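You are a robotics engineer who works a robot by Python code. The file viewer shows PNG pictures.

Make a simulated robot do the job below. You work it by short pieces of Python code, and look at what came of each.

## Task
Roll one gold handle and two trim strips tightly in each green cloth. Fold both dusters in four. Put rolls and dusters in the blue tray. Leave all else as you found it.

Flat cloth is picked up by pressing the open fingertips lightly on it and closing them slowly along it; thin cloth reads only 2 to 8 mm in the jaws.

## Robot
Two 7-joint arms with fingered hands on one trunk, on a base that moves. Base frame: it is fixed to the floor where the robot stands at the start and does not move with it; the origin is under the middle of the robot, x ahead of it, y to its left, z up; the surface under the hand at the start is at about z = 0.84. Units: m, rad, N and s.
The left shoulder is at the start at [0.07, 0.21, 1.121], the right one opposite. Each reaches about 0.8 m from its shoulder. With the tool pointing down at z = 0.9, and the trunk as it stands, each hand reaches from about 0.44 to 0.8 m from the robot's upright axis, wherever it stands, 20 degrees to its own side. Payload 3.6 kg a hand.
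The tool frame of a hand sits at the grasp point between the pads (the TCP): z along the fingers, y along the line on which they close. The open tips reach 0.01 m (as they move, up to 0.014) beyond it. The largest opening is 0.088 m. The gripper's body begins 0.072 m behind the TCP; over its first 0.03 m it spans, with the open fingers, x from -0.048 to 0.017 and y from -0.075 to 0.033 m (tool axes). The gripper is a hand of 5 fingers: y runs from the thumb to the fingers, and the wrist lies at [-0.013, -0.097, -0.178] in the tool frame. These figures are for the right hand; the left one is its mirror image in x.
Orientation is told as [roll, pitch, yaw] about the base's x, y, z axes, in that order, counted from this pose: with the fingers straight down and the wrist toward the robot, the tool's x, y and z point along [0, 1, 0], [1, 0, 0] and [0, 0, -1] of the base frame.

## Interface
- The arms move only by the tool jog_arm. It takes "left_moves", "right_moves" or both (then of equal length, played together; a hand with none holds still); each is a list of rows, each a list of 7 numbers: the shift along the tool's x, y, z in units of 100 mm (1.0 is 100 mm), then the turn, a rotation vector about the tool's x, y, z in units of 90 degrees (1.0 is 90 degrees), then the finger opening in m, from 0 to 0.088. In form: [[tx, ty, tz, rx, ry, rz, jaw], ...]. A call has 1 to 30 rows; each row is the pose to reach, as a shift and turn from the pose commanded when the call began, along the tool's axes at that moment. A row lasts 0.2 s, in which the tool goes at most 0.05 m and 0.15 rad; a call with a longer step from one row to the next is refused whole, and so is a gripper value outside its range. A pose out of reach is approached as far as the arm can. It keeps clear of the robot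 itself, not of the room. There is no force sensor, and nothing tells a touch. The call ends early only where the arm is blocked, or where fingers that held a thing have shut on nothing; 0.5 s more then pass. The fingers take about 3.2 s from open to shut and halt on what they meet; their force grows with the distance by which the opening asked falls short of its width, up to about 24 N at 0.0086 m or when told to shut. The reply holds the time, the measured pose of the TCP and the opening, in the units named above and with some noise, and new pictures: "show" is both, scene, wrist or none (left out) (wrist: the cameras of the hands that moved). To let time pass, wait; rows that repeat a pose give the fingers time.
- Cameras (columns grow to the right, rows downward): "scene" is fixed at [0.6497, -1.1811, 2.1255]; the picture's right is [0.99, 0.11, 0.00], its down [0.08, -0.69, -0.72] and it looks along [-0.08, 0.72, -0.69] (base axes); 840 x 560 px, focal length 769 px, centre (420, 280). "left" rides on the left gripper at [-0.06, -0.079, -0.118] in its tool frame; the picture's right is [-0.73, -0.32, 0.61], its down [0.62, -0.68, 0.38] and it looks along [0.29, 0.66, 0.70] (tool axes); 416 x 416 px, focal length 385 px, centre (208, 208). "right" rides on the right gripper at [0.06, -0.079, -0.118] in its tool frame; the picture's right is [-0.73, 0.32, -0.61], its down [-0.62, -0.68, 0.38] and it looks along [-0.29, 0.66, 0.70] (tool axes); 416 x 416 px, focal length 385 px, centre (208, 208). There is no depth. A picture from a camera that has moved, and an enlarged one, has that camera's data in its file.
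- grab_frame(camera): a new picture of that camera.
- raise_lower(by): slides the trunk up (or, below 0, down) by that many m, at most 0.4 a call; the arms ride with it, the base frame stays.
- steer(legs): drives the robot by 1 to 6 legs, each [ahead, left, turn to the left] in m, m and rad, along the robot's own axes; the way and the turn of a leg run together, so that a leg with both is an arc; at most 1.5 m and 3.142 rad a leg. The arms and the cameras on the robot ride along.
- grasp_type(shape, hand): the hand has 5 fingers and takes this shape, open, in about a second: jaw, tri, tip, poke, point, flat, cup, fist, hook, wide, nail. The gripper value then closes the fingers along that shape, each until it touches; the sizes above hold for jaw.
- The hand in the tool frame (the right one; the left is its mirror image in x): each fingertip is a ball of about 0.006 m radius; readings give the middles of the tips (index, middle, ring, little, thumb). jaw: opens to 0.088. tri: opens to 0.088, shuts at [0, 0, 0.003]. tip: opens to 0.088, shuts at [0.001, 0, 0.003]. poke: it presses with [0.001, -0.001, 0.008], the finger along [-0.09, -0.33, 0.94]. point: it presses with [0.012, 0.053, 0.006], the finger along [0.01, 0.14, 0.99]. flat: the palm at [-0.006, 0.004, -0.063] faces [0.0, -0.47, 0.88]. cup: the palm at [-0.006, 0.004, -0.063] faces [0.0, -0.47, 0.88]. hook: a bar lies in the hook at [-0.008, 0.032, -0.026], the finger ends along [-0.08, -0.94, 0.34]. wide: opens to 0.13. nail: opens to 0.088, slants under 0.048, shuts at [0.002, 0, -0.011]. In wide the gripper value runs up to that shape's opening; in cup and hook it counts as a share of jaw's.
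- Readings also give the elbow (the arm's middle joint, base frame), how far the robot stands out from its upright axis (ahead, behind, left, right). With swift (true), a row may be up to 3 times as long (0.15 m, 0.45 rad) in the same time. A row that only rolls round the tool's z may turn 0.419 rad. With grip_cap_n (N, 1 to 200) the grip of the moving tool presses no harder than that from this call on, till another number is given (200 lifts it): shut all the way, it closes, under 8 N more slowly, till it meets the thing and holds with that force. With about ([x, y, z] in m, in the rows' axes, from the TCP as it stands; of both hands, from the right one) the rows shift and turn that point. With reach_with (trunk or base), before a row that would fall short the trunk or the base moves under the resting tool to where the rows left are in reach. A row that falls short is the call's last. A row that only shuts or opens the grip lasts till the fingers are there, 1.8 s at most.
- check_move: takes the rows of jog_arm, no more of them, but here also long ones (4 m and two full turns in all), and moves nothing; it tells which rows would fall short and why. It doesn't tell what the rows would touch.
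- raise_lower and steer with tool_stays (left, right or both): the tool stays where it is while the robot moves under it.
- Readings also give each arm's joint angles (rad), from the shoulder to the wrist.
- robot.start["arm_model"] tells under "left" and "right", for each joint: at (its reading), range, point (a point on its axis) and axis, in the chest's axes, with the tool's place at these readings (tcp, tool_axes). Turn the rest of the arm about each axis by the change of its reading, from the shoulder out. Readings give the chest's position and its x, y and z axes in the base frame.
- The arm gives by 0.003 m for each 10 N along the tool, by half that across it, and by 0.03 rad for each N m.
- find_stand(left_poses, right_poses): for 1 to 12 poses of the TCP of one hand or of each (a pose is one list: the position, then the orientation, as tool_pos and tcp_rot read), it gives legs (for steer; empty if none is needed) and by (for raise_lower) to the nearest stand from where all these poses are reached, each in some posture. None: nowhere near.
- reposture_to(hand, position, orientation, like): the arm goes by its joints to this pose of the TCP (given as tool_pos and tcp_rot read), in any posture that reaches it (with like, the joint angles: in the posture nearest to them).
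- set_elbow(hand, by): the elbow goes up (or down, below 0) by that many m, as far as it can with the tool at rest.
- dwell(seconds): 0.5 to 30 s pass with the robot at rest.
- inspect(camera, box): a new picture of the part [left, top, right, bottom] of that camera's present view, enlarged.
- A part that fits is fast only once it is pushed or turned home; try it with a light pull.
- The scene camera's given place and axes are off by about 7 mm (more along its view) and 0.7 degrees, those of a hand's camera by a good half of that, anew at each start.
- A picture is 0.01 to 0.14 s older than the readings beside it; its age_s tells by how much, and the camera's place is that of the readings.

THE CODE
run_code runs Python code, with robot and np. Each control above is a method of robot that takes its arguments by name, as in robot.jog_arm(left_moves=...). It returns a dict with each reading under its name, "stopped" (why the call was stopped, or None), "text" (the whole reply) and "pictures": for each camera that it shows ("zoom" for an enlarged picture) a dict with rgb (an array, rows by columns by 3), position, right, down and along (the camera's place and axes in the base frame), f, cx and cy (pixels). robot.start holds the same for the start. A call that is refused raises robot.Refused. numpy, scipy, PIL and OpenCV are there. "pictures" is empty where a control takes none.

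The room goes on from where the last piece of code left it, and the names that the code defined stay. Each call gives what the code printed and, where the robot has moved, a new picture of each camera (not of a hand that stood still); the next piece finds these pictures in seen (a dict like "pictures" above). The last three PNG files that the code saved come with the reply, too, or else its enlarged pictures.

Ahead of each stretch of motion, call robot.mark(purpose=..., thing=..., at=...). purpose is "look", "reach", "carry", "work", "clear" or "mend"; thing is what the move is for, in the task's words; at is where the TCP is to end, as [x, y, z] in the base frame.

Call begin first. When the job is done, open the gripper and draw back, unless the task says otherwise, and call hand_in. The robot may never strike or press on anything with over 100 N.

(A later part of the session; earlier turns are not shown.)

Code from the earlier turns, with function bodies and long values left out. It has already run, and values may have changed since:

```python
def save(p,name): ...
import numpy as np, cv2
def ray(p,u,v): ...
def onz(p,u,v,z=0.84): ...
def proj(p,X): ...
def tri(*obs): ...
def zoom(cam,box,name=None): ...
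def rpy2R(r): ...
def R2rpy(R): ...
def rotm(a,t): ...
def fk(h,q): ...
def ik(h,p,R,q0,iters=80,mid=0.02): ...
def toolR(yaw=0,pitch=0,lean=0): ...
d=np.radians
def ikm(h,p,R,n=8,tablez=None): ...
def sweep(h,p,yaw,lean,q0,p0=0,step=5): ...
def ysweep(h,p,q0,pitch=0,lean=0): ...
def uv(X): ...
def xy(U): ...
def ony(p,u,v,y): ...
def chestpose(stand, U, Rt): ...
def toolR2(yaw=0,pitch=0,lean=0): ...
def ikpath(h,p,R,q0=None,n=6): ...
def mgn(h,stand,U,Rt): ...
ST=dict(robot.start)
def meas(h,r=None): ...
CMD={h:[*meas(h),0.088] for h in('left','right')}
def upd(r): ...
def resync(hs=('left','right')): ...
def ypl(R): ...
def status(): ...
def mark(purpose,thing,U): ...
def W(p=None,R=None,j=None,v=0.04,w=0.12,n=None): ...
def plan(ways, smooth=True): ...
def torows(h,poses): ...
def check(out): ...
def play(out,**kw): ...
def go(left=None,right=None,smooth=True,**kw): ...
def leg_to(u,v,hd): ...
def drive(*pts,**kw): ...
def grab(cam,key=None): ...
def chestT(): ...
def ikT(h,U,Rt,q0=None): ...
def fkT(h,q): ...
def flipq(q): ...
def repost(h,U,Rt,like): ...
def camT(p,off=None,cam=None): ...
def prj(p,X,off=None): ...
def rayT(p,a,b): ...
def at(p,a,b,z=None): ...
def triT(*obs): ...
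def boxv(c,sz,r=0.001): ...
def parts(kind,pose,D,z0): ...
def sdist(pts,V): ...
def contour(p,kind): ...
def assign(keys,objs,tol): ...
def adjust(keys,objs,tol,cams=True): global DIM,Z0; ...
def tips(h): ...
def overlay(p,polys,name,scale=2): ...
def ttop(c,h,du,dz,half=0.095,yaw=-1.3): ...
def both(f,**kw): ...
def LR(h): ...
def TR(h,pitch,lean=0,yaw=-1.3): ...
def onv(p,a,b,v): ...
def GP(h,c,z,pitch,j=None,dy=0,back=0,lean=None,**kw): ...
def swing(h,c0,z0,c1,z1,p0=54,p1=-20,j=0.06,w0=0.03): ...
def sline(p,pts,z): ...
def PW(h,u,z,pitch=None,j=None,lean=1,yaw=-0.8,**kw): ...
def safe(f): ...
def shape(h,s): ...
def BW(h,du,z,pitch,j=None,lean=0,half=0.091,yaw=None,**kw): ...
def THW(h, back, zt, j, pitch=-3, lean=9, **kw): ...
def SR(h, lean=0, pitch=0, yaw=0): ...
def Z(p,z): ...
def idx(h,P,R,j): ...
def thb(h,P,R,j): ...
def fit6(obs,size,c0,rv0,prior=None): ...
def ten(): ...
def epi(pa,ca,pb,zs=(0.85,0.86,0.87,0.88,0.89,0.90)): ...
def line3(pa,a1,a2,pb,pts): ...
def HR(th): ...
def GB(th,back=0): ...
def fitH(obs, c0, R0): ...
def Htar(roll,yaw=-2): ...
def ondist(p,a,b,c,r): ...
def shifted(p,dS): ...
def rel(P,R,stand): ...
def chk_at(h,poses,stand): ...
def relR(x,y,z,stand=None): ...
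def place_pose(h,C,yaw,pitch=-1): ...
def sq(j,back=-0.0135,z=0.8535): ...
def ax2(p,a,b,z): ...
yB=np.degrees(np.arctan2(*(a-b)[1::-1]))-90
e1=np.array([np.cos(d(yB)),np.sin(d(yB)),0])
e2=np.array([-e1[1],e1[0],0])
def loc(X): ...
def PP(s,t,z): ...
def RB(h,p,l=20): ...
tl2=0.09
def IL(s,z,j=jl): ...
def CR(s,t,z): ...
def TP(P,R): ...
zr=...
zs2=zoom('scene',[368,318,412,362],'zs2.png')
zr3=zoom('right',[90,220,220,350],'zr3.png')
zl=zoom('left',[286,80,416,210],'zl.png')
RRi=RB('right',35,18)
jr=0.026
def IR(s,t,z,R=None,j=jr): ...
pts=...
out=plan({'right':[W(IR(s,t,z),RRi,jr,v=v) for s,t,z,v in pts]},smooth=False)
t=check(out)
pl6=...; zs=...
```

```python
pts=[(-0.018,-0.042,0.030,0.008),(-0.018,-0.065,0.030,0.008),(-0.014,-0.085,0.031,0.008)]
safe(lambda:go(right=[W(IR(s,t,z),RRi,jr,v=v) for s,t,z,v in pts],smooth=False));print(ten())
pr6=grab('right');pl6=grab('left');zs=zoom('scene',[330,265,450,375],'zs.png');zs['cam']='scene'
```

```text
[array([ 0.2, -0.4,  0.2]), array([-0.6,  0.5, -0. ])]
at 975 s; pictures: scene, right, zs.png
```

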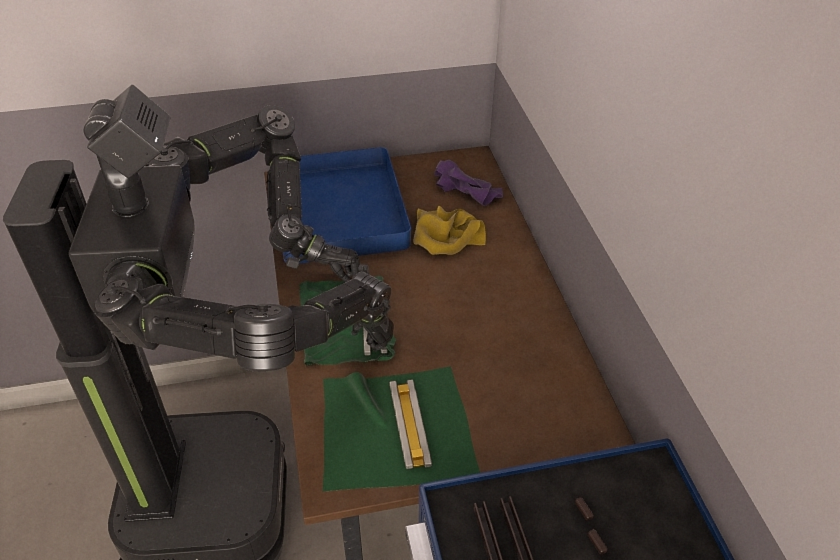

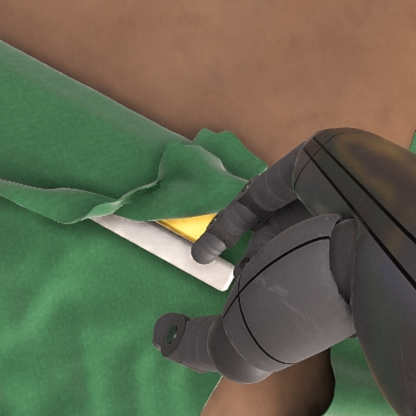

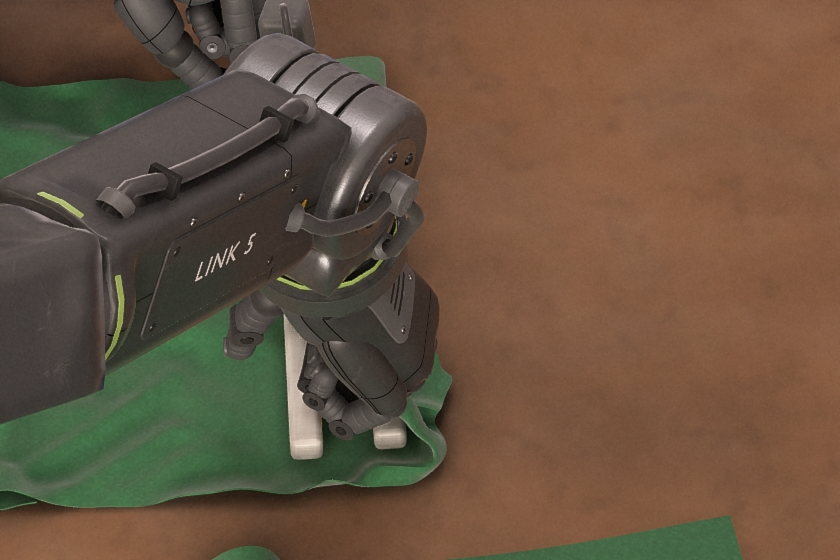

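```python
go(left=[W(j=0.016)])
RSL=SR('left',0,-1,yB);RSR=SR('right',0,-1,yB)
out=plan({'left':[W(PP(-0.048,tl2+0.005,0.026),v=0.008),W(PP(-0.06,0.105,0.065),RB('left',-10,12),v=0.025),W(PP(-0.15,0.11,0.06),RSL,0.034,w=0.14)],
  'right':[W(CMD['right'][0]+[0,0,0.012]),W(PP(-0.05,-0.10,0.075),RB('right',10,10)),W(PP(-0.15,-0.092,0.06),RSR,0.034,w=0.14)]})
t=check(out);print(t[:300],len(out['left']))
if 'every row' in t:
    mark('reach','green cloth near edge',PP(-0.155,0,0.006))
    safe(lambda:play(out));status()
    pr6=grab('right');pl6=grab('left');zs=zoom('scene',[285,265,435,375],'zs.png');zs['cam']='scene'
```

```text
every row is in reach
left fingertips at the last pose, as now bent (base frame): [[0.261, 0.077, 0.899], [0.264, 0.096, 0.942], [0.277, 0.101, 0.949], [0.287, 0.105, 0.954], [0.255, 0.105, 0.9]]
right fingertips at the last pose, as now bent (base frame): [[0.296, -0.088, 0.898], [0.307, -0.109, 0. 18
t 980.5 stopped None stand [-0.098 -0.053] -7.6 chest z 1.1239
  left [0.2734 0.004  0.9021] [-96.5  -1.2  -0.1] w 0.0338 err mm [-0.1 -0.3  0.6] 0.3 q [ 1.89  1.02 -2.1   2.28  1.85 -0.65 -0.52] elb [0.21 0.37 1.17]
  right [ 0.2499 -0.1959  0.9018] [83.3 -1.1 -0.1] w 0.0319 err mm [-0.2  0.4  0.3] 0.1 q [ 1.83  0.98 -2.04  2.26  1.86 -0.68 -0.54] elb [ 0.1  -0.53  1.16]
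at 981 s; pictures: scene, right, left, zs.png
```

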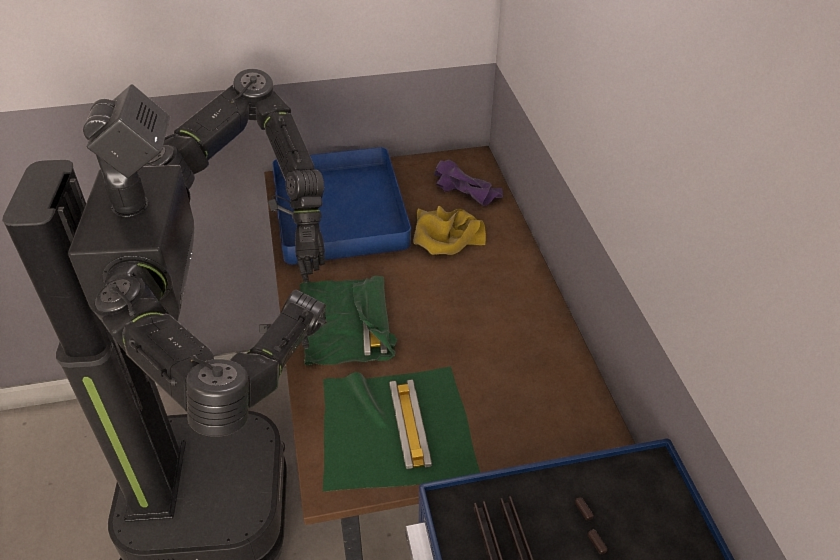

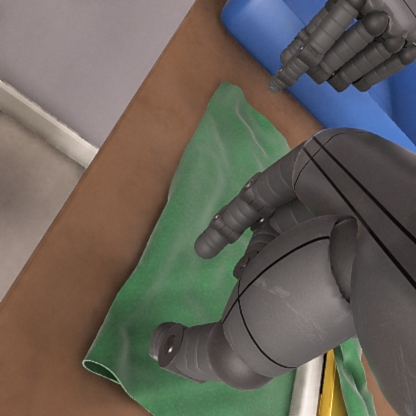

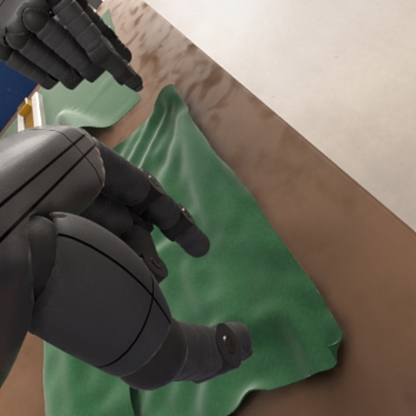

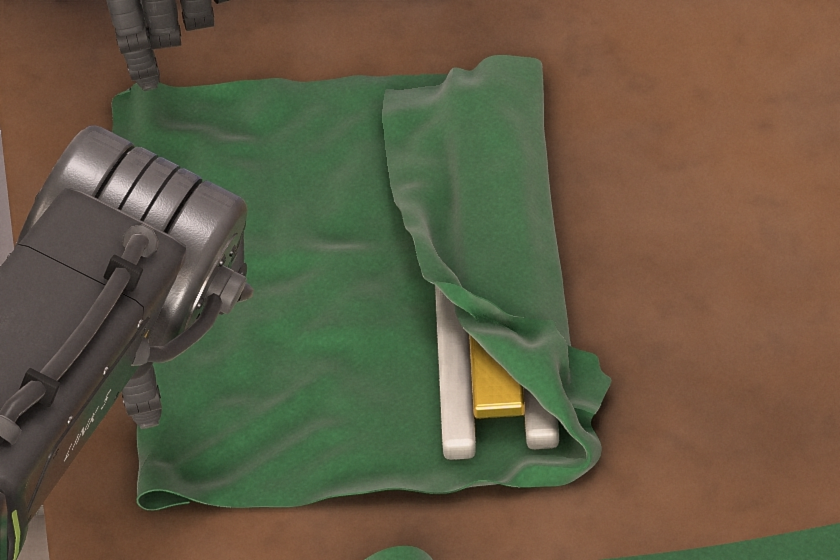

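```python
for q in [(83,362),(100,325),(120,290),(150,235),(180,160),(222,82),(130,398)]: print(q,loc(at(pr6,*q,0.845)))
for q in [(342,335),(335,366),(320,295),(280,245),(240,195),(170,85),(290,384)]: print(q,loc(at(pl6,*q,0.8425)))
print(loc(at(zs,385,92,0.853)),loc(at(zs,395,200,0.86)),loc(at(zs,543,70,0.85)),loc(at(zs,555,250,0.85)),loc(at(zs,458,445,0.852)),loc(at(zs,543,435,0.852)))
```

```text
(83, 362) [-0.1578 -0.1224  0.0035]
(100, 325) [-0.1594 -0.1051  0.0035]
(120, 290) [-0.1594 -0.0852  0.0035]
(150, 235) [-0.16   -0.0477  0.0035]
(180, 160) [-0.1678  0.0153  0.0035]
(222, 82) [-0.1721  0.1236  0.0035]
(130, 398) [-0.1303 -0.1247  0.0035]
(342, 335) [-0.1708  0.1328  0.001 ]
(335, 366) [-0.1613  0.142   0.001 ]
(320, 295) [-0.1717  0.1123  0.001 ]
(280, 245) [-0.1672  0.0768  0.001 ]
(240, 195) [-0.1612  0.0297  0.001 ]
(170, 85) [-0.1537 -0.1311  0.001 ]
(290, 384) [-0.1388  0.1387  0.001 ]
[-0.0458  0.1147  0.0115] [-0.044   0.0363  0.0185] [0.0295 0.1253 0.0085] [0.0267 0.0071 0.0085] [-0.0234 -0.1063  0.0105] [ 0.0134 -0.1043  0.0105]
at 981 s; pictures: none, as the robot has not moved
```

```python
S0={'left':(-0.156,0.106),'right':(-0.146,-0.088)};SG_={'left':1,'right':-1}
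out=plan({h:[W(PP(*S0[h],0.02),j=0.037,v=0.02),W(PP(*S0[h],0.0058),v=0.007),W(PP(S0[h][0],S0[h][1]-SG_[h]*0.007,0.0058),j=0.0,n=9),W(n=2)] for h in S0},smooth=False)
t=check(out);print(t[:100])
if 'every row' in t:
    play(out,grip_cap_n=13);print(ST['left_grip_width'],ST['right_grip_width'],ten())
    TT={h:S0[h][1]-SG_[h]*0.009 for h in S0}
    mark('work','green cloth tail',PP(-0.13,0,0.06))
    safe(lambda:both(lambda h:[W(PP(S0[h][0]+0.004,TT[h],0.022),v=0.009),W(PP(S0[h][0]+0.018,TT[h],0.055),v=0.016)]))
    status()
    pr6=grab('right');pl6=grab('left');zs=zoom('scene',[285,265,435,375],'zs.png');zs['cam']='scene'
```

```text
every row is in reach
left fingertips at the last pose, as now bent (base frame): [[0.259, 0.056, 0.
0.0077 0.0087 [array([-0.8, -0.4,  2.1]), array([-0.2,  0.4,  2.1])]
t 987.8 stopped None stand [-0.098 -0.053] -7.6 chest z 1.1239
  left [ 0.2837 -0.0105  0.897 ] [-96.4  -1.2  -0.2] w 0.0059 err mm [-0.2 -0.5  0.5] 0.4 q [ 1.84  0.96 -2.06  2.23  1.84 -0.65 -0.5 ] elb [0.22 0.36 1.16]
  right [ 0.273  -0.1859  0.8967] [83.3 -1.1 -0. ] w 0.0084 err mm [-0.4  0.1  0.2] 0.1 q [ 1.81  0.9  -2.03  2.17  1.9  -0.66 -0.57] elb [ 0.12 -0.52  1.16]
at 988 s; pictures: scene, right, left, zs.png
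```

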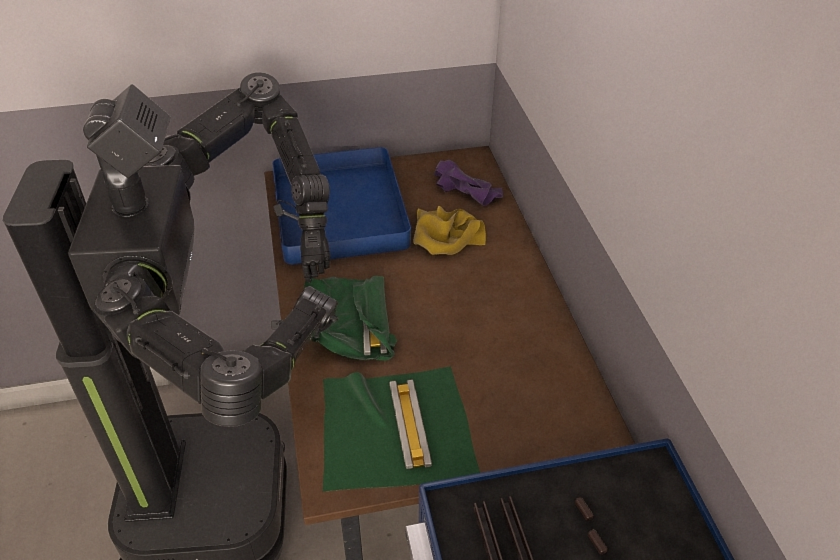

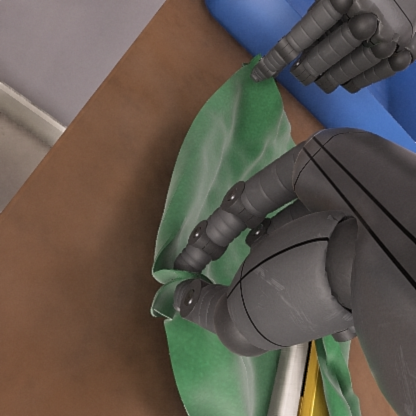

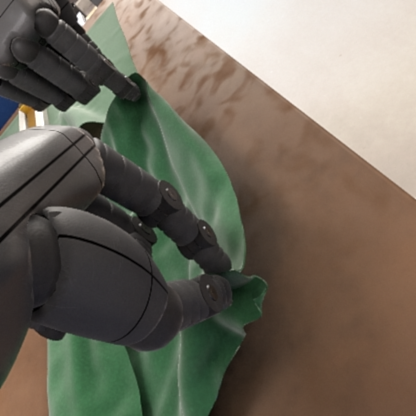

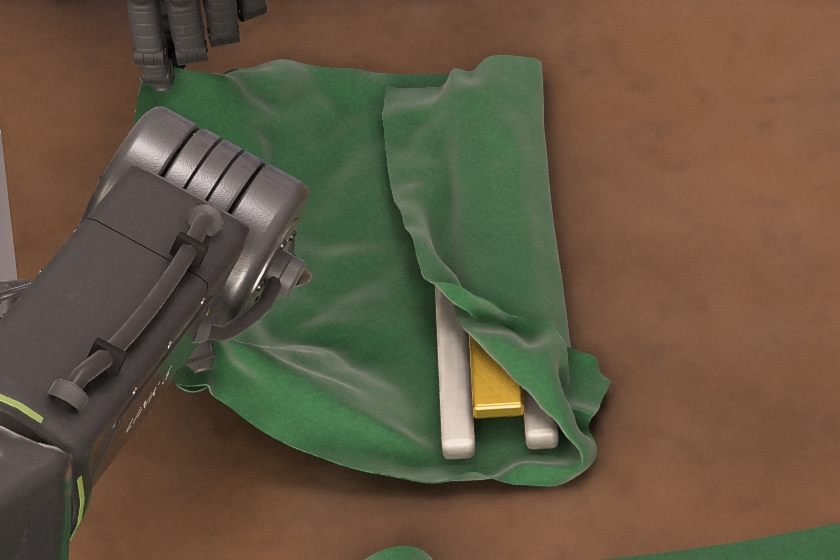

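```python
TT={'left':0.090,'right':-0.095}
def arcT(h):
    k=0 if h=='left' else 0.010
    pts=[(-0.112+k*0.7,0.086-k*0.7,8),(-0.07+k*0.3,0.112-k,14),(-0.029,0.119-k,18),(0.015-k*0.4,0.109-k*0.9,20),(0.05-k*0.8,0.083-k*0.6,20)]
    return [W(PP(s,TT[h],z+0.003),SR(h,l,-1,yB),v=0.022) for s,z,l in pts]
out=plan({h:arcT(h) for h in TT});t=check(out);print(t[:200])
if 'every row' in t:
    mark('work','green cloth tail',PP(0.05,0,0.086))
    safe(lambda:play(out));status()
    pr6=grab('right');pl6=grab('left');zs=zoom('scene',[315,250,465,375],'zs.png');zs['cam']='scene'
```

```text
every row is in reach
left fingertips at the last pose, as now bent (base frame): [[0.453, 0.105, 0.928], [0.48, 0.12, 0.972], [0.494, 0.125, 0.973], [0.505, 0.127, 0.974], [0.456, 0.115, 0.927]]
righ
t 991.0 stopped None stand [-0.098 -0.053] -7.6 chest z 1.1271
  left [ 0.4701 -0.0389  0.9276] [-96.5  -0.9 -20.2] w 0.005 err mm [ 0.2 -0.1  0.1] 0.3 q [ 1.6   0.41 -1.8   0.94  2.47 -1.38 -1.06] elb [0.3  0.2  1.13]
  right [ 0.4398 -0.221   0.9218] [83.1 -1.  20.2] w 0.0037 err mm [-0.6  0.6  0.3] 0.2 q [ 1.6   0.43 -1.8   0.96  2.47 -1.39 -1.09] elb [ 0.22 -0.41  1.13]
at 991 s; pictures: scene, right, left, zs.png
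```

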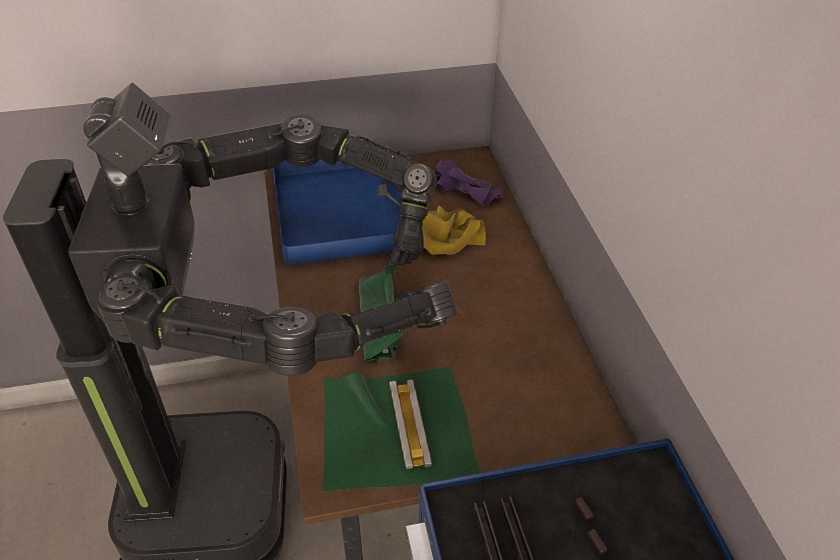

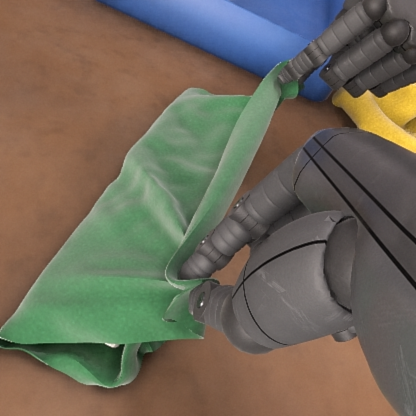

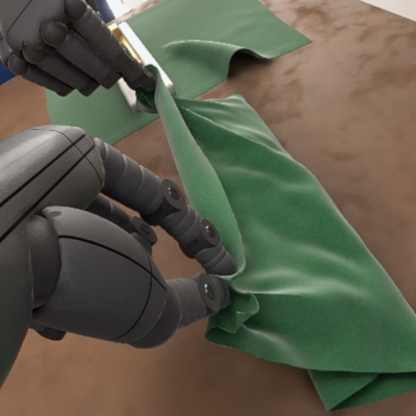

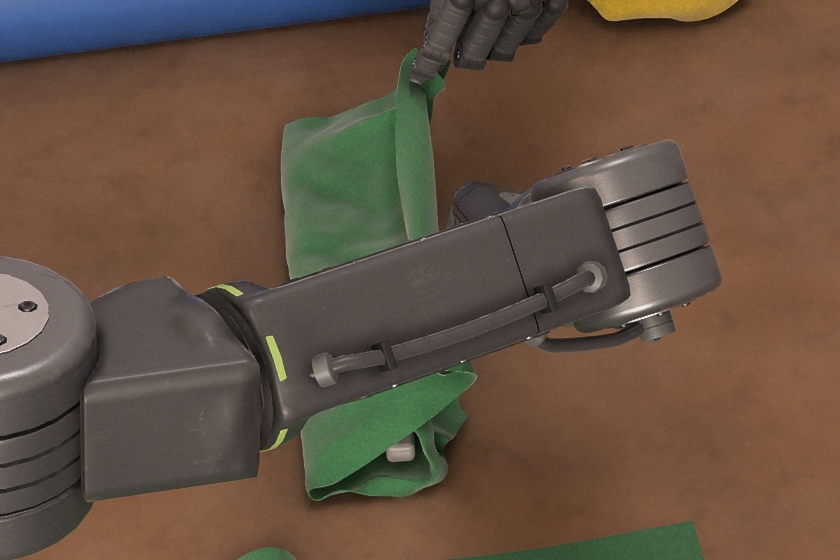

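```python
print(loc(at(zs,282,150,0.85)),loc(at(zs,303,440,0.85)),loc(at(zs,400,447,0.852)))
def fin(h):
    k=0 if h=='left' else 0.008
    return [W(PP(s-k,TT[h],z+0.003),SR(h,l,-1,yB),v=0.012) for s,z,l in [(0.068,0.055,20),(0.076,0.028,18),(0.076,0.014,16)]]
out=plan({h:fin(h) for h in TT});t=check(out);print(t[:200])
if 'every row' in t:
    safe(lambda:play(out));status()
    pr6=grab('right');pl6=grab('left');zs=zoom('scene',[315,250,465,375],'zs.png');zs['cam']='scene'
```

```text
[-0.0313  0.1149  0.0085] [-0.0306 -0.0916  0.0085] [ 0.0166 -0.1027  0.0105]
every row is in reach
left fingertips at the last pose, as now bent (base frame): [[0.477, 0.111, 0.859], [0.502, 0.124, 0.904], [0.517, 0.13, 0.906], [0.527, 0.132, 0.908], [0.482, 0.12, 0.858]]
righ
t 993.8 stopped None stand [-0.098 -0.053] -7.6 chest z 1.1229
  left [ 0.4959 -0.0422  0.8589] [-96.4  -1.1 -15.9] w 0.005 err mm [ 0.3 -0.5  0.4] 0.2 q [ 1.53  0.3  -1.94  0.73  2.58 -1.3  -1.27] elb [0.31 0.17 1.1 ]
  right [ 0.4668 -0.2244  0.8591] [83.2 -0.8 16.1] w 0.0037 err mm [0.5 0.2 0.6] 0.2 q [ 1.52  0.3  -1.92  0.73  2.55 -1.34 -1.29] elb [ 0.23 -0.37  1.1 ]
at 994 s; pictures: scene, right, left, zs.png
```

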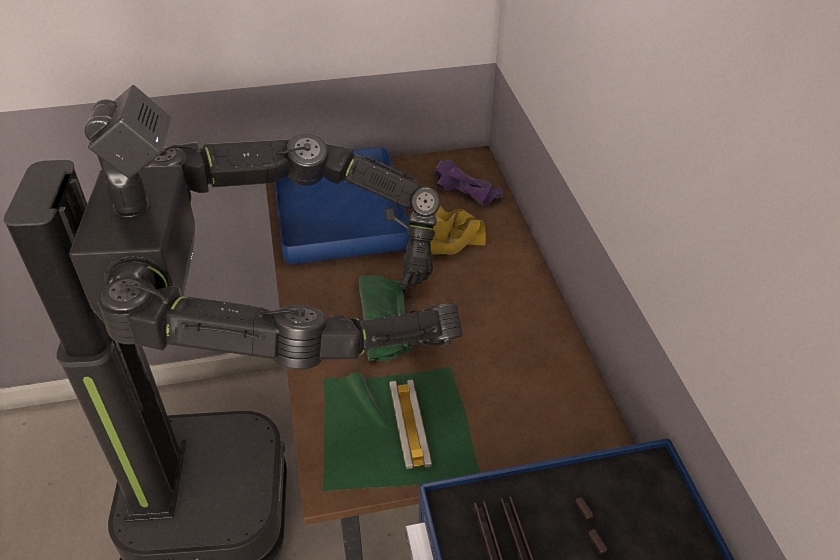

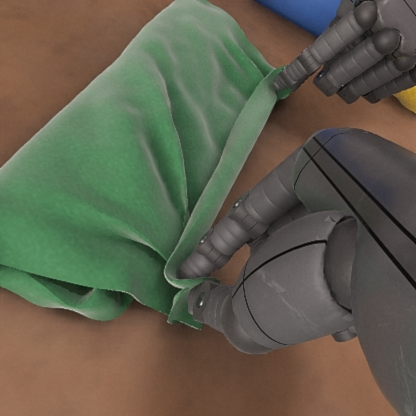

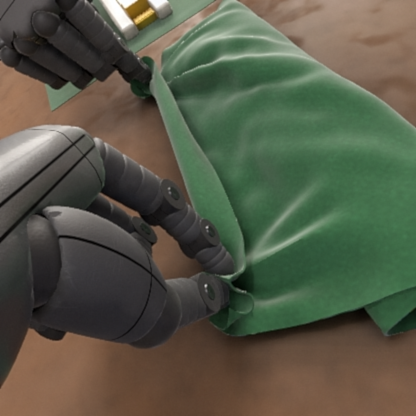

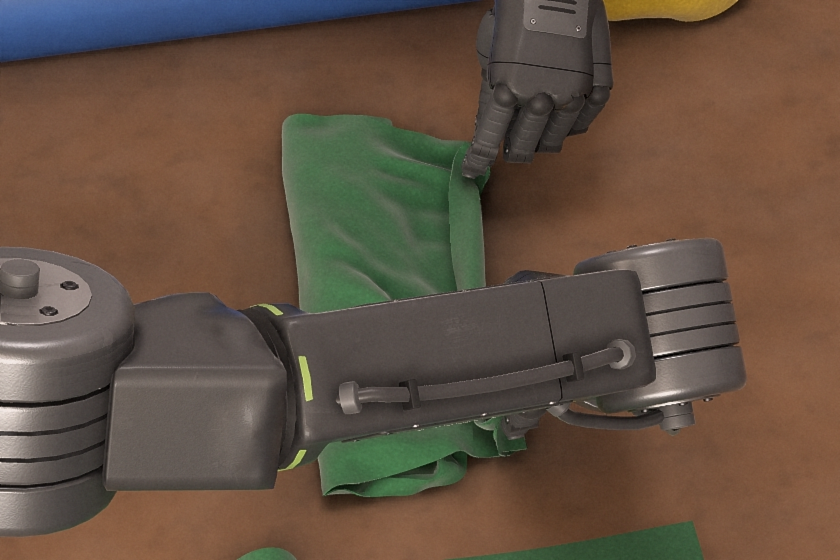

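```python
mark('clear','green cloth tail',PP(0.0,0,0.10))
both(lambda h:[W(CMD[h][0]+[0,0,-0.003],j=0.02,n=2)])
out=plan({h:[W(CMD[h][0]+e1*0.018+[0,0,0.006],v=0.01),W(PP(0.085,TT[h],0.06),v=0.025),W(PP(0.0,SG_[h]*0.085,0.11),TR(h,0,15,yB),0.04,w=0.14)] for h in TT})
t=check(out);print(t[:200])
if 'every row' in t:
    safe(lambda:play(out));shape('left','jaw');shape('right','jaw');status()
    pr7=grab('right');pl7=grab('left');zs=zoom('scene',[315,250,465,375],'zs.png');zs['cam']='scene'
```

```text
every row is in reach
left fingertips at the last pose, as now bent (base frame): [[0.426, 0.099, 0.949], [0.403, 0.113, 0.989], [0.397, 0.127, 0.992], [0.395, 0.138, 0.995], [0.393, 0.093, 0.949]]
ri
left jaw 0.0868 [[-0.0053, 0.0494, 0.0015], [0.0086, 0.0469, 0.0038], [0.023, 0.0424, 0.0016], [0.0357, 0.0373, -0.0126], [0.0003, -0.0502, 0.0007]]
right jaw 0.0784 [[0.0056, 0.0491, 0.0026], [-0.009, 0.0429, 0.0044], [-0.0227, 0.0424, 0.0018], [-0.0358, 0.0401, -0.0114], [-0.0011, -0.0496, 0.001]]
t 1001.5 stopped None stand [-0.098 -0.053] -7.6 chest z 1.1241
  left [ 0.4196 -0.0379  0.9518] [ -6.5   0.2 -14.7] w 0.088 err mm [-0.   0.   0.3] 0.4 q [ 2.17  0.63 -2.29  2.1   1.05 -0.78  1.84] elb [0.25 0.28 1.26]
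  right [ 0.4002 -0.2068  0.9525] [-6.7  0.  14.9] w 0.0784 err mm [0.3 0.  1. ] 0.1 q [ 2.19  0.63 -2.32  2.09  1.07 -0.72  1.79] elb [ 0.14 -0.46  1.26]
at 1002 s; pictures: scene, right, left, zs.png
```

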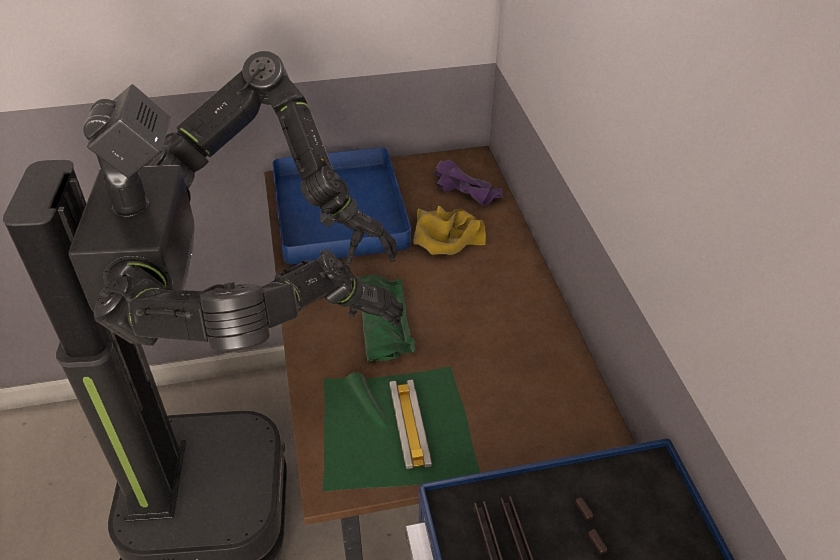

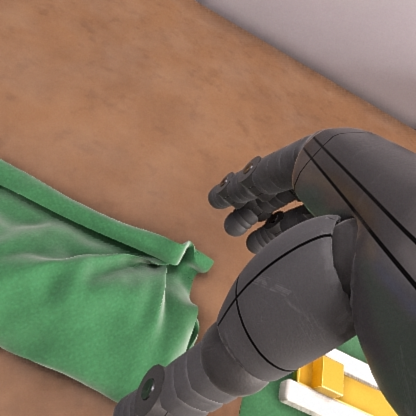

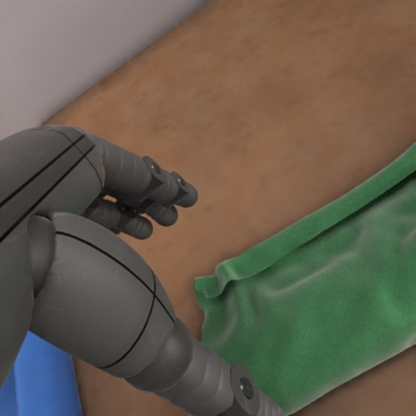

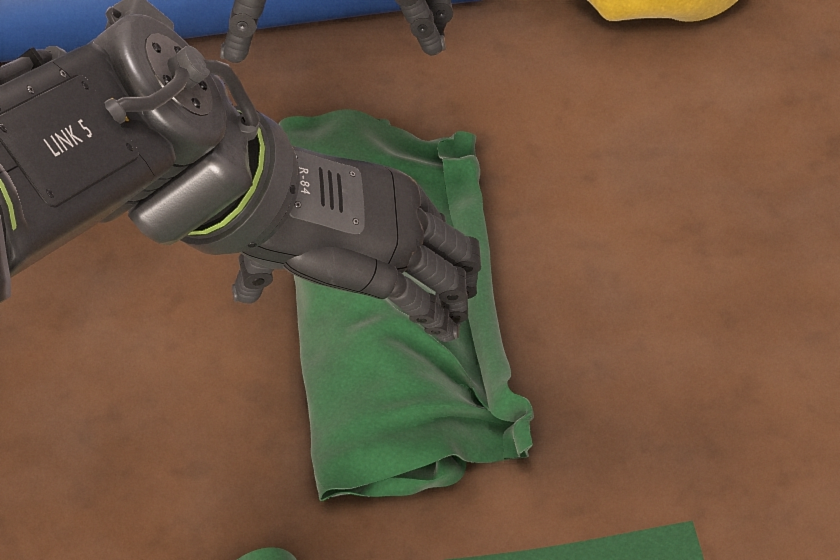

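```python
print('rear',[loc(X) for X in line3(pr7,(0,348),(105,398),zs,[(298,300),(308,400),(318,490)])])
print('rear z.85',[loc(at(zs,*q,0.848)) for q in [(279,125),(298,300),(308,400),(318,490)]],[loc(at(pr7,*q,0.846)) for q in [(0,348),(105,398)]],[loc(at(pl7,*q,0.846)) for q in [(290,412),(416,338)]])
print('hook apex R',[loc(X) for X in line3(pr7,(0,159),(178,243),zs,[(492,290),(510,370)])])
print('hook free R',[loc(X) for X in line3(pr7,(0,186),(165,263),zs,[(470,330),(487,400)])])
print('hook apex L',[loc(X) for X in line3(pl7,(240,255),(370,178),zs,[(479,170),(486,230)])])
print('hook free L',[loc(X) for X in line3(pl7,(240,280),(380,197),zs,[(444,170),(450,210)])])
print('ends',loc(at(zs,465,470,0.846)),loc(at(zs,530,455,0.846)),loc(at(zs,472,133,0.85)),loc(at(zs,345,110,0.865)))
zs2=zoom('scene',[355,325,425,375],'zs2.png');zs2['cam']='scene'
```

```text
rear [array([-0.0283,  0.017 , -0.0057]), array([-0.0268, -0.0553, -0.0029]), array([-0.0249, -0.1146, -0.0031])]
rear z.85 [array([-0.0321,  0.1365,  0.0065]), array([-0.0283,  0.0054,  0.0065]), array([-0.0268, -0.0637,  0.0065]), array([-0.025 , -0.1227,  0.0065])] [array([-0.0293, -0.0231,  0.0045]), array([-0.0275, -0.0851,  0.0045])] [array([-0.0301,  0.0942,  0.0045]), array([-0.0259,  0.0165,  0.0045])]
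hook apex R [array([ 0.0708, -0.0061,  0.0156]), array([ 0.0746, -0.0646,  0.0186])]
hook free R [array([ 0.0577, -0.0271,  0.0096]), array([ 0.062 , -0.0756,  0.0098])]
hook apex L [array([0.0728, 0.093 , 0.0046]), array([0.0723, 0.0454, 0.0071])]
hook free L [array([0.054 , 0.0926, 0.0068]), array([0.0547, 0.0619, 0.0072])]
ends [ 0.0475 -0.1155  0.0045] [ 0.0802 -0.1091  0.0045] [0.0712 0.1178 0.0085] [0.0038 0.1268 0.0235]
at 1004 s; pictures: zs2.png
```

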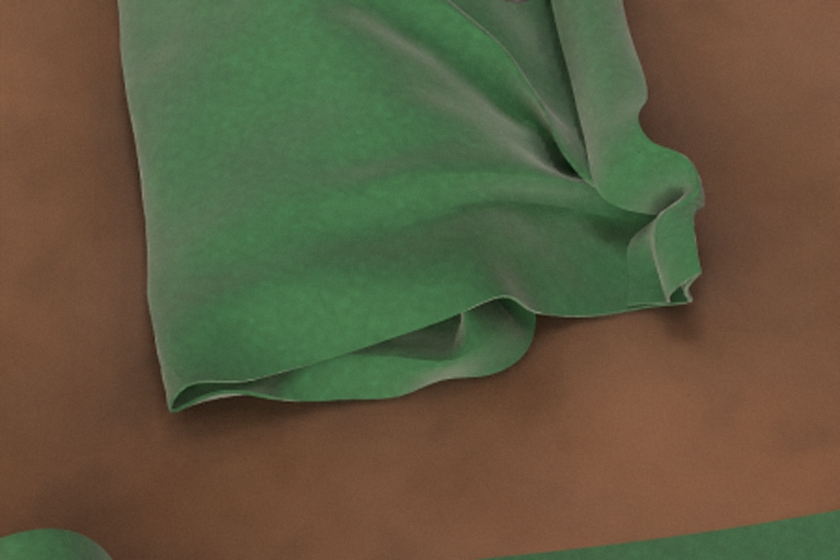

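```python
def jaw_pose(h,s_th,s_f,t,yaw,lean=14,z_th=0.0045,z_f=0.0062,PPf=None):
    PPf=PPf or PP
    j=s_f-s_th-0.012;m=1 if h=='right' else -1
    th=np.array([0,-(j+0.012)/2,0.0015]);md=np.array([-0.009*m,(j+0.012)/2,0.004])
    best=min(((abs(((TR(h,p,lean,yaw)@(md-th))[2])-(z_f-z_th)),p) for p in np.arange(-15,10,0.25)))[1]
    R=TR(h,best,lean,yaw);return PPf(s_th,t,z_th)-R@th,R,j,best
yG=yB+1.2
GL=jaw_pose('left',-0.0395,0.038,0.076,yG);GR=jaw_pose('right',-0.0355,0.053,-0.080,yG)
print(loc(GL[0]),GL[2:],loc(GR[0]),GR[2:])
G={'left':GL,'right':GR}
out=plan({h:[W(G[h][0]+[0,0,0.04],G[h][1],G[h][2],v=0.03),W(n=1),W(G[h][0],v=0.008)] for h in G},smooth=False)
t=check(out);print(t[:300])
if 'every row' in t:
    mark('reach','roll',PP(0,0,0.008))
    safe(lambda:play(out));status()
    print(loc(tips('left')),loc(tips('right')))
    pr7=grab('right');pl7=grab('left');zs=zoom('scene',[315,250,465,375],'zs.png');zs['cam']='scene'
```

```text
[-0.001   0.0772  0.0092] (0.0655, np.float64(-4.75)) [ 0.0085 -0.0794  0.009 ] (0.0765, np.float64(-4.0))
every row is in reach
left fingertips at the last pose, as now bent (base frame): [[0.459, 0.095, 0.855], [0.457, 0.108, 0.85], [0.455, 0.122, 0.85], [0.448, 0.138, 0.862], [0.362, 0.078, 0.846]]
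right fingertips at the last pose, as now bent (base frame): [[0.499, -0.046, 0.854], [0.503, -0.058, 0.
t 1007.9 stopped None stand [-0.098 -0.053] -7.6 chest z 1.1242
  left [ 0.4182 -0.0458  0.8535] [ -5.5  -4.7 -14. ] w 0.0691 err mm [ 0.5 -0.2  2.8] 0.1 q [ 1.78  0.63 -2.19  2.08  0.56 -0.95  2.05] elb [0.28 0.27 1.16]
  right [ 0.4088 -0.2022  0.8515] [-5.6 -3.8 14.2] w 0.0794 err mm [-0.2  0.1  1. ] 0.3 q [ 1.78  0.65 -2.2   2.02  0.6  -0.82  1.94] elb [ 0.17 -0.47  1.16]
[[ 0.0388  0.0721  0.011 ]
 [ 0.0391  0.0861  0.0108]
 [ 0.0383  0.0998  0.0092]
 [ 0.0384  0.1153  0.0181]
 [-0.0331  0.0739  0.0065]] [[ 0.0488 -0.0724  0.0089]
 [ 0.0529 -0.0863  0.0069]
 [ 0.0538 -0.1006  0.0067]
 [ 0.0529 -0.1169  0.0177]
 [-0.0361 -0.0795  0.0043]]
at 1008 s; pictures: scene, right, left, zs.png
```

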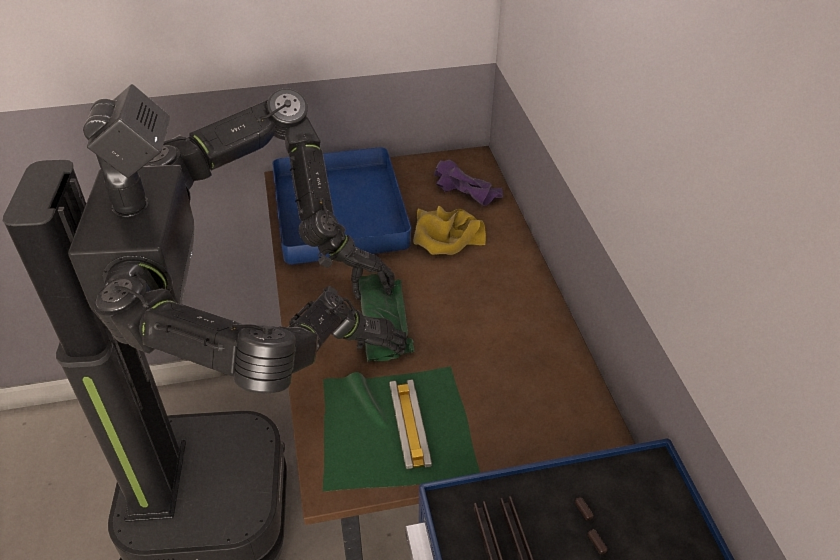

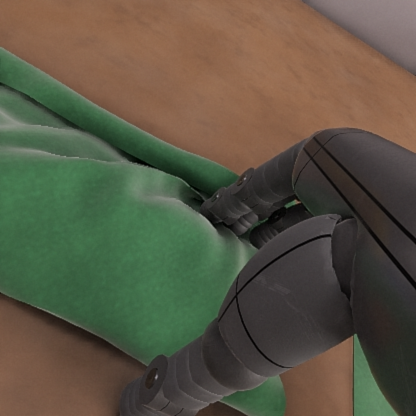

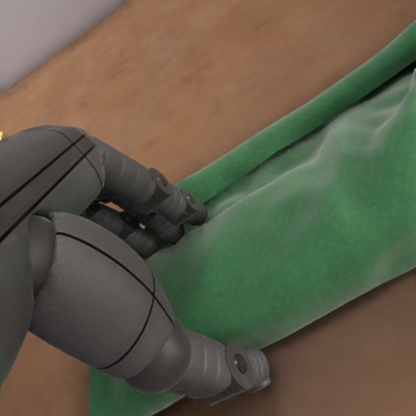

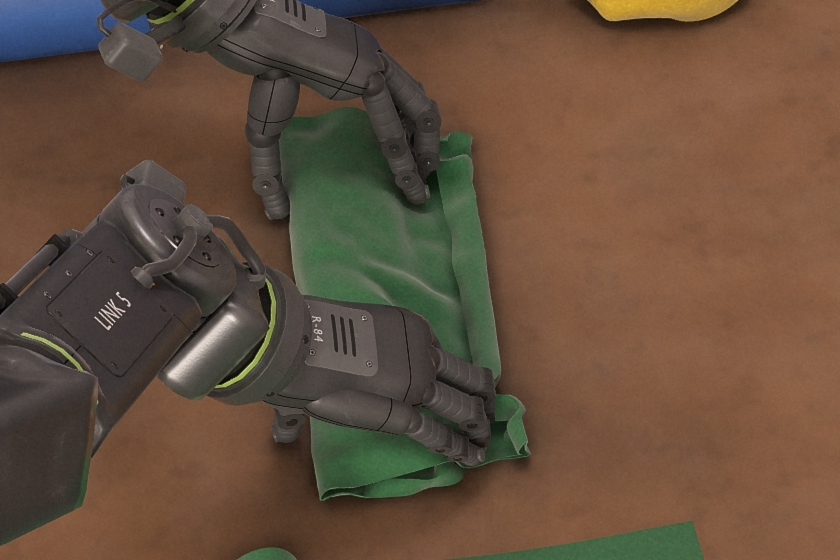

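```python
resync()
go(left=[W(CMD['left'][0]-e1*0.001,j=0.045,n=6),W(n=2)],right=[W(CMD['right'][0]-e1*0.005,j=0.045),W()],smooth=False,grip_cap_n=9)
print(ST['left_grip_width'],ST['right_grip_width'],ten());print(loc(tips('left')),loc(tips('right')))
mark('work','roll',PP(0,0,0.03))
safe(lambda:both(lambda h:[W(CMD[h][0]+[0,0,0.016],v=0.006)]))
status()
pr7=grab('right');pl7=grab('left');zs=zoom('scene',[315,250,465,375],'zs.png');zs['cam']='scene'
```

```text
0.0468 0.0487 [array([ 0. ,  0.2, -0.8]), array([-0.1,  0.3,  0.3])]
[[ 0.0275  0.072   0.0116]
 [ 0.0294  0.0852  0.008 ]
 [ 0.0279  0.1004  0.0074]
 [ 0.0219  0.115   0.0146]
 [-0.0314  0.075   0.008 ]] [[ 0.0348 -0.0728  0.0096]
 [ 0.0368 -0.0861  0.0069]
 [ 0.0368 -0.1008  0.0074]
 [ 0.0309 -0.1164  0.0137]
 [-0.0244 -0.0789  0.0059]]
t 1013.0 stopped None stand [-0.098 -0.053] -7.6 chest z 1.1227
  left [ 0.4165 -0.0459  0.8668] [ -5.5  -4.7 -14. ] w 0.0468 err mm [-0.7 -0.3 -2.7] 0.0 q [ 1.83  0.63 -2.2   2.11  0.6  -0.95  2.05] elb [0.28 0.27 1.17]
  right [ 0.4039 -0.2016  0.8672] [-5.5 -3.9 14.2] w 0.0487 err mm [ 0.1 -0.  -0.3] 0.2 q [ 1.84  0.66 -2.21  2.06  0.64 -0.83  1.93] elb [ 0.17 -0.47  1.17]
at 1013 s; pictures: scene, right, left, zs.png
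```

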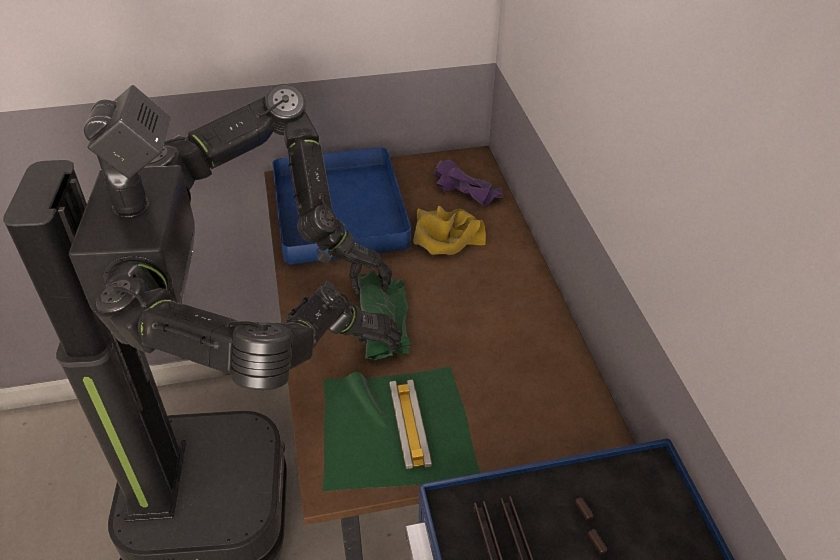

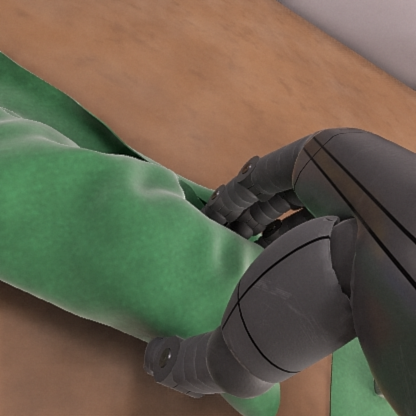

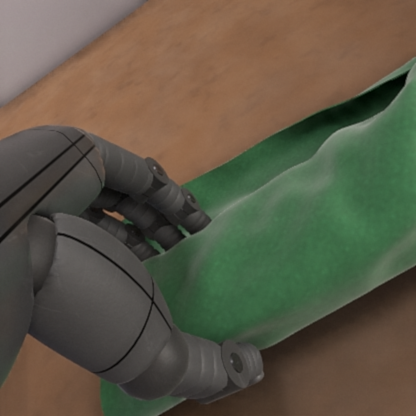

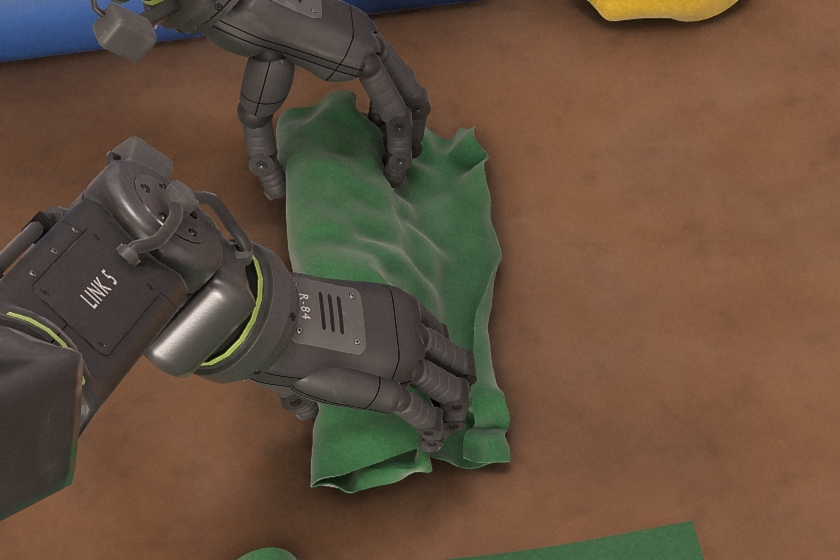

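```python
resync()
GB={h:(loc(CMD[h][0]),CMD[h][1].copy()) for h in('left','right')};print(GB['left'][0],GB['right'][0])
def RP(h,ds,z,th): 
    l,R0_=GB[h];return W(PP(l[0]+ds,l[1],z),rotm(e2,d(th))@R0_,0.04,v=0.014,w=0.1)
out=plan({h:[RP(h,-0.004,0.05,10),RP(h,-0.03,0.075,32),RP(h,-0.05,0.078,52)] for h in GB})
t=check(out);print(t[:300])
if 'every row' in t:
    mark('work','roll',PP(-0.05,0,0.078))
    safe(lambda:play(out,grip_cap_n=10));status()
    pr7=grab('right');pl7=grab('left');zs=zoom('scene',[300,240,450,365],'zs.png');zs['cam']='scene'
```

```text
[-0.0022  0.0767  0.0253] [ 0.0034 -0.0794  0.0257]
every row is in reach
left fingertips at the last pose, as now bent (base frame): [[0.379, 0.077, 0.898], [0.374, 0.09, 0.895], [0.371, 0.104, 0.894], [0.369, 0.119, 0.903], [0.338, 0.072, 0.941]]
right fingertips at the last pose, as now bent (base frame): [[0.416, -0.063, 0.894], [0.417, -0.077, 0
t 1017.9 stopped None stand [-0.098 -0.053] -7.6 chest z 1.1242
  left [ 0.3665 -0.0398  0.9205] [ -4.8  47.6 -12.7] w 0.0446 err mm [-0.3  0.4  1. ] 0.4 q [ 1.87  0.55 -2.04  1.64  2.07 -1.2   1.11] elb [0.28 0.25 1.19]
  right [ 0.3545 -0.1956  0.9198] [-5.  48.  15.4] w 0.0484 err mm [0.2 0.2 0.3] 0.2 q [ 1.86  0.54 -2.05  1.58  2.11 -1.21  0.98] elb [ 0.19 -0.44  1.19]
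at 1018 s; pictures: scene, right, left, zs.png
```

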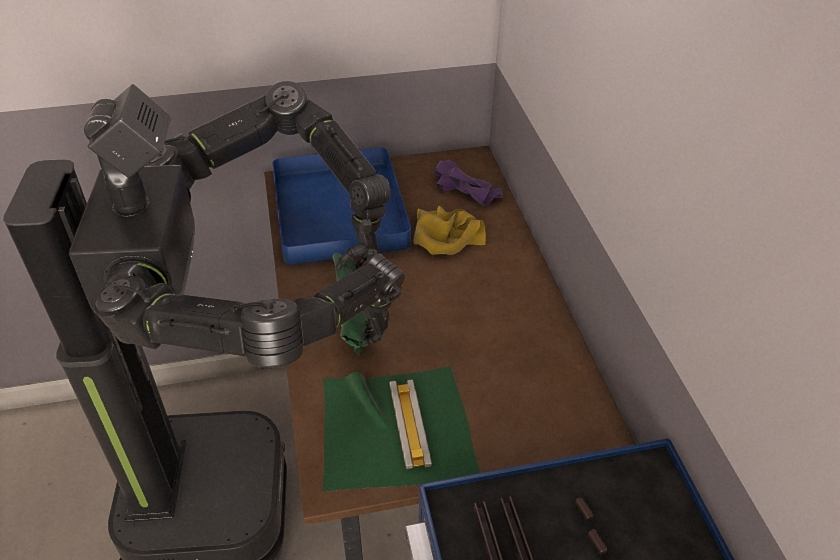

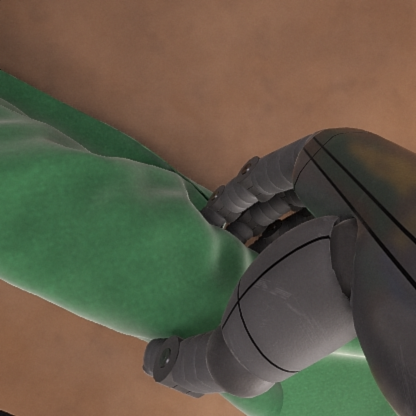

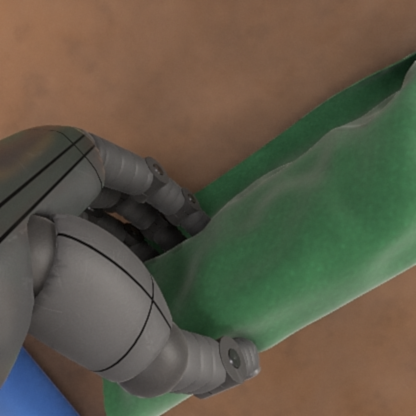

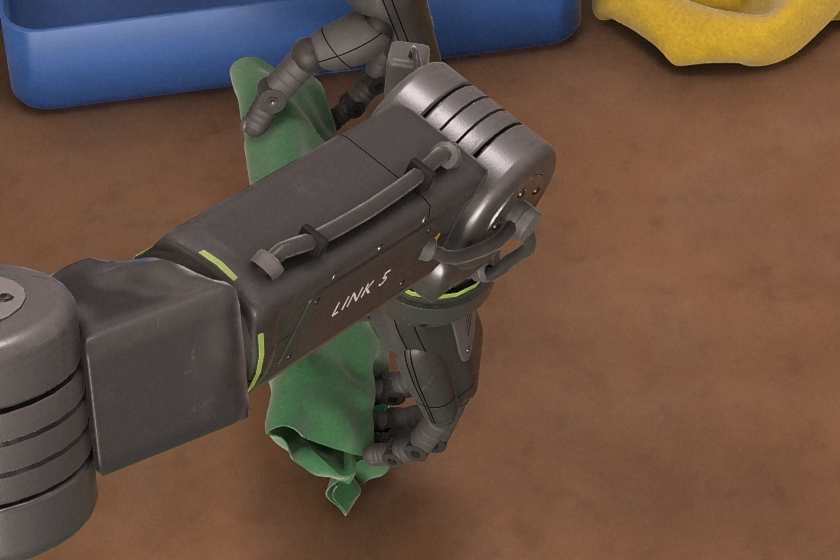

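```python
for z in (0.01,0.02,0.03,0.04):
    print(z,[loc(at(pl7,*q,0.8415+z))[:2] for q in [(200,192),(300,120),(416,55)]],[loc(at(pr7,*q,0.8415+z))[:2] for q in [(0,68),(110,125),(210,195)]])
print(loc(tips('left')[1]),loc(tips('right')[1]))
print([loc(onv(zs,345,515,v)) for v in(-0.225,-0.235)])
```

```text
0.01 [array([-0.0236,  0.0701]), array([-0.0174,  0.0047]), array([-0.0188, -0.0607])] [array([-0.0225,  0.0579]), array([-0.0168, -0.0053]), array([-0.0198, -0.0713])]
0.02 [array([-0.023 ,  0.0688]), array([-0.0171,  0.0065]), array([-0.0185, -0.0557])] [array([-0.0215,  0.0527]), array([-0.0161, -0.0075]), array([-0.019 , -0.0704])]
0.03 [array([-0.0224,  0.0676]), array([-0.0168,  0.0083]), array([-0.0181, -0.0508])] [array([-0.0206,  0.0475]), array([-0.0155, -0.0098]), array([-0.0182, -0.0696])]
0.04 [array([-0.0218,  0.0663]), array([-0.0165,  0.0102]), array([-0.0177, -0.0459])] [array([-0.0197,  0.0423]), array([-0.0148, -0.012 ]), array([-0.0174, -0.0687])]
[-0.0364  0.0863  0.0542] [-0.029  -0.0871  0.0496]
[array([-0.0439, -0.1085,  0.0069]), array([-0.0438, -0.1185,  0.0186])]
at 1018 s; pictures: none, as the robot has not moved
```

```python
out=plan({h:[RP(h,*q) for q in [(-0.045,0.062,52),(-0.025,0.054,52),(-0.005,0.044,52),(0.012,0.035,48),(0.022,0.027,30),(0.03,0.015,4),(0.031,0.0125,0)]] for h in GB})
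t=check(out);print(t[:100],len(out['left']))
if 'every row' in t:
    mark('work','roll',PP(0.031,0,0.0125))
    safe(lambda:play(out));status()
    pr7=grab('right');pl7=grab('left');zs=zoom('scene',[315,250,465,375],'zs.png');zs['cam']='scene'
```

```text
every row is in reach
left fingertips at the last pose, as now bent (base frame): [[0.468, 0.096, 0. 18
t 1023.3 stopped None stand [-0.098 -0.053] -7.6 chest z 1.124
  left [ 0.4467 -0.0487  0.8569] [ -5.6  -4.5 -13.9] w 0.0446 err mm [-0.5  0.8  2.9] 0.2 q [ 1.77  0.61 -2.16  1.97  0.63 -0.88  1.96] elb [0.28 0.27 1.16]
  right [ 0.4346 -0.2053  0.8546] [-5.4 -4.  13.9] w 0.048 err mm [-0.1 -0.1  0.6] 0.3 q [ 1.75  0.64 -2.15  1.92  0.67 -0.78  1.83] elb [ 0.18 -0.47  1.16]
at 1023 s; pictures: scene, right, left, zs.png
```

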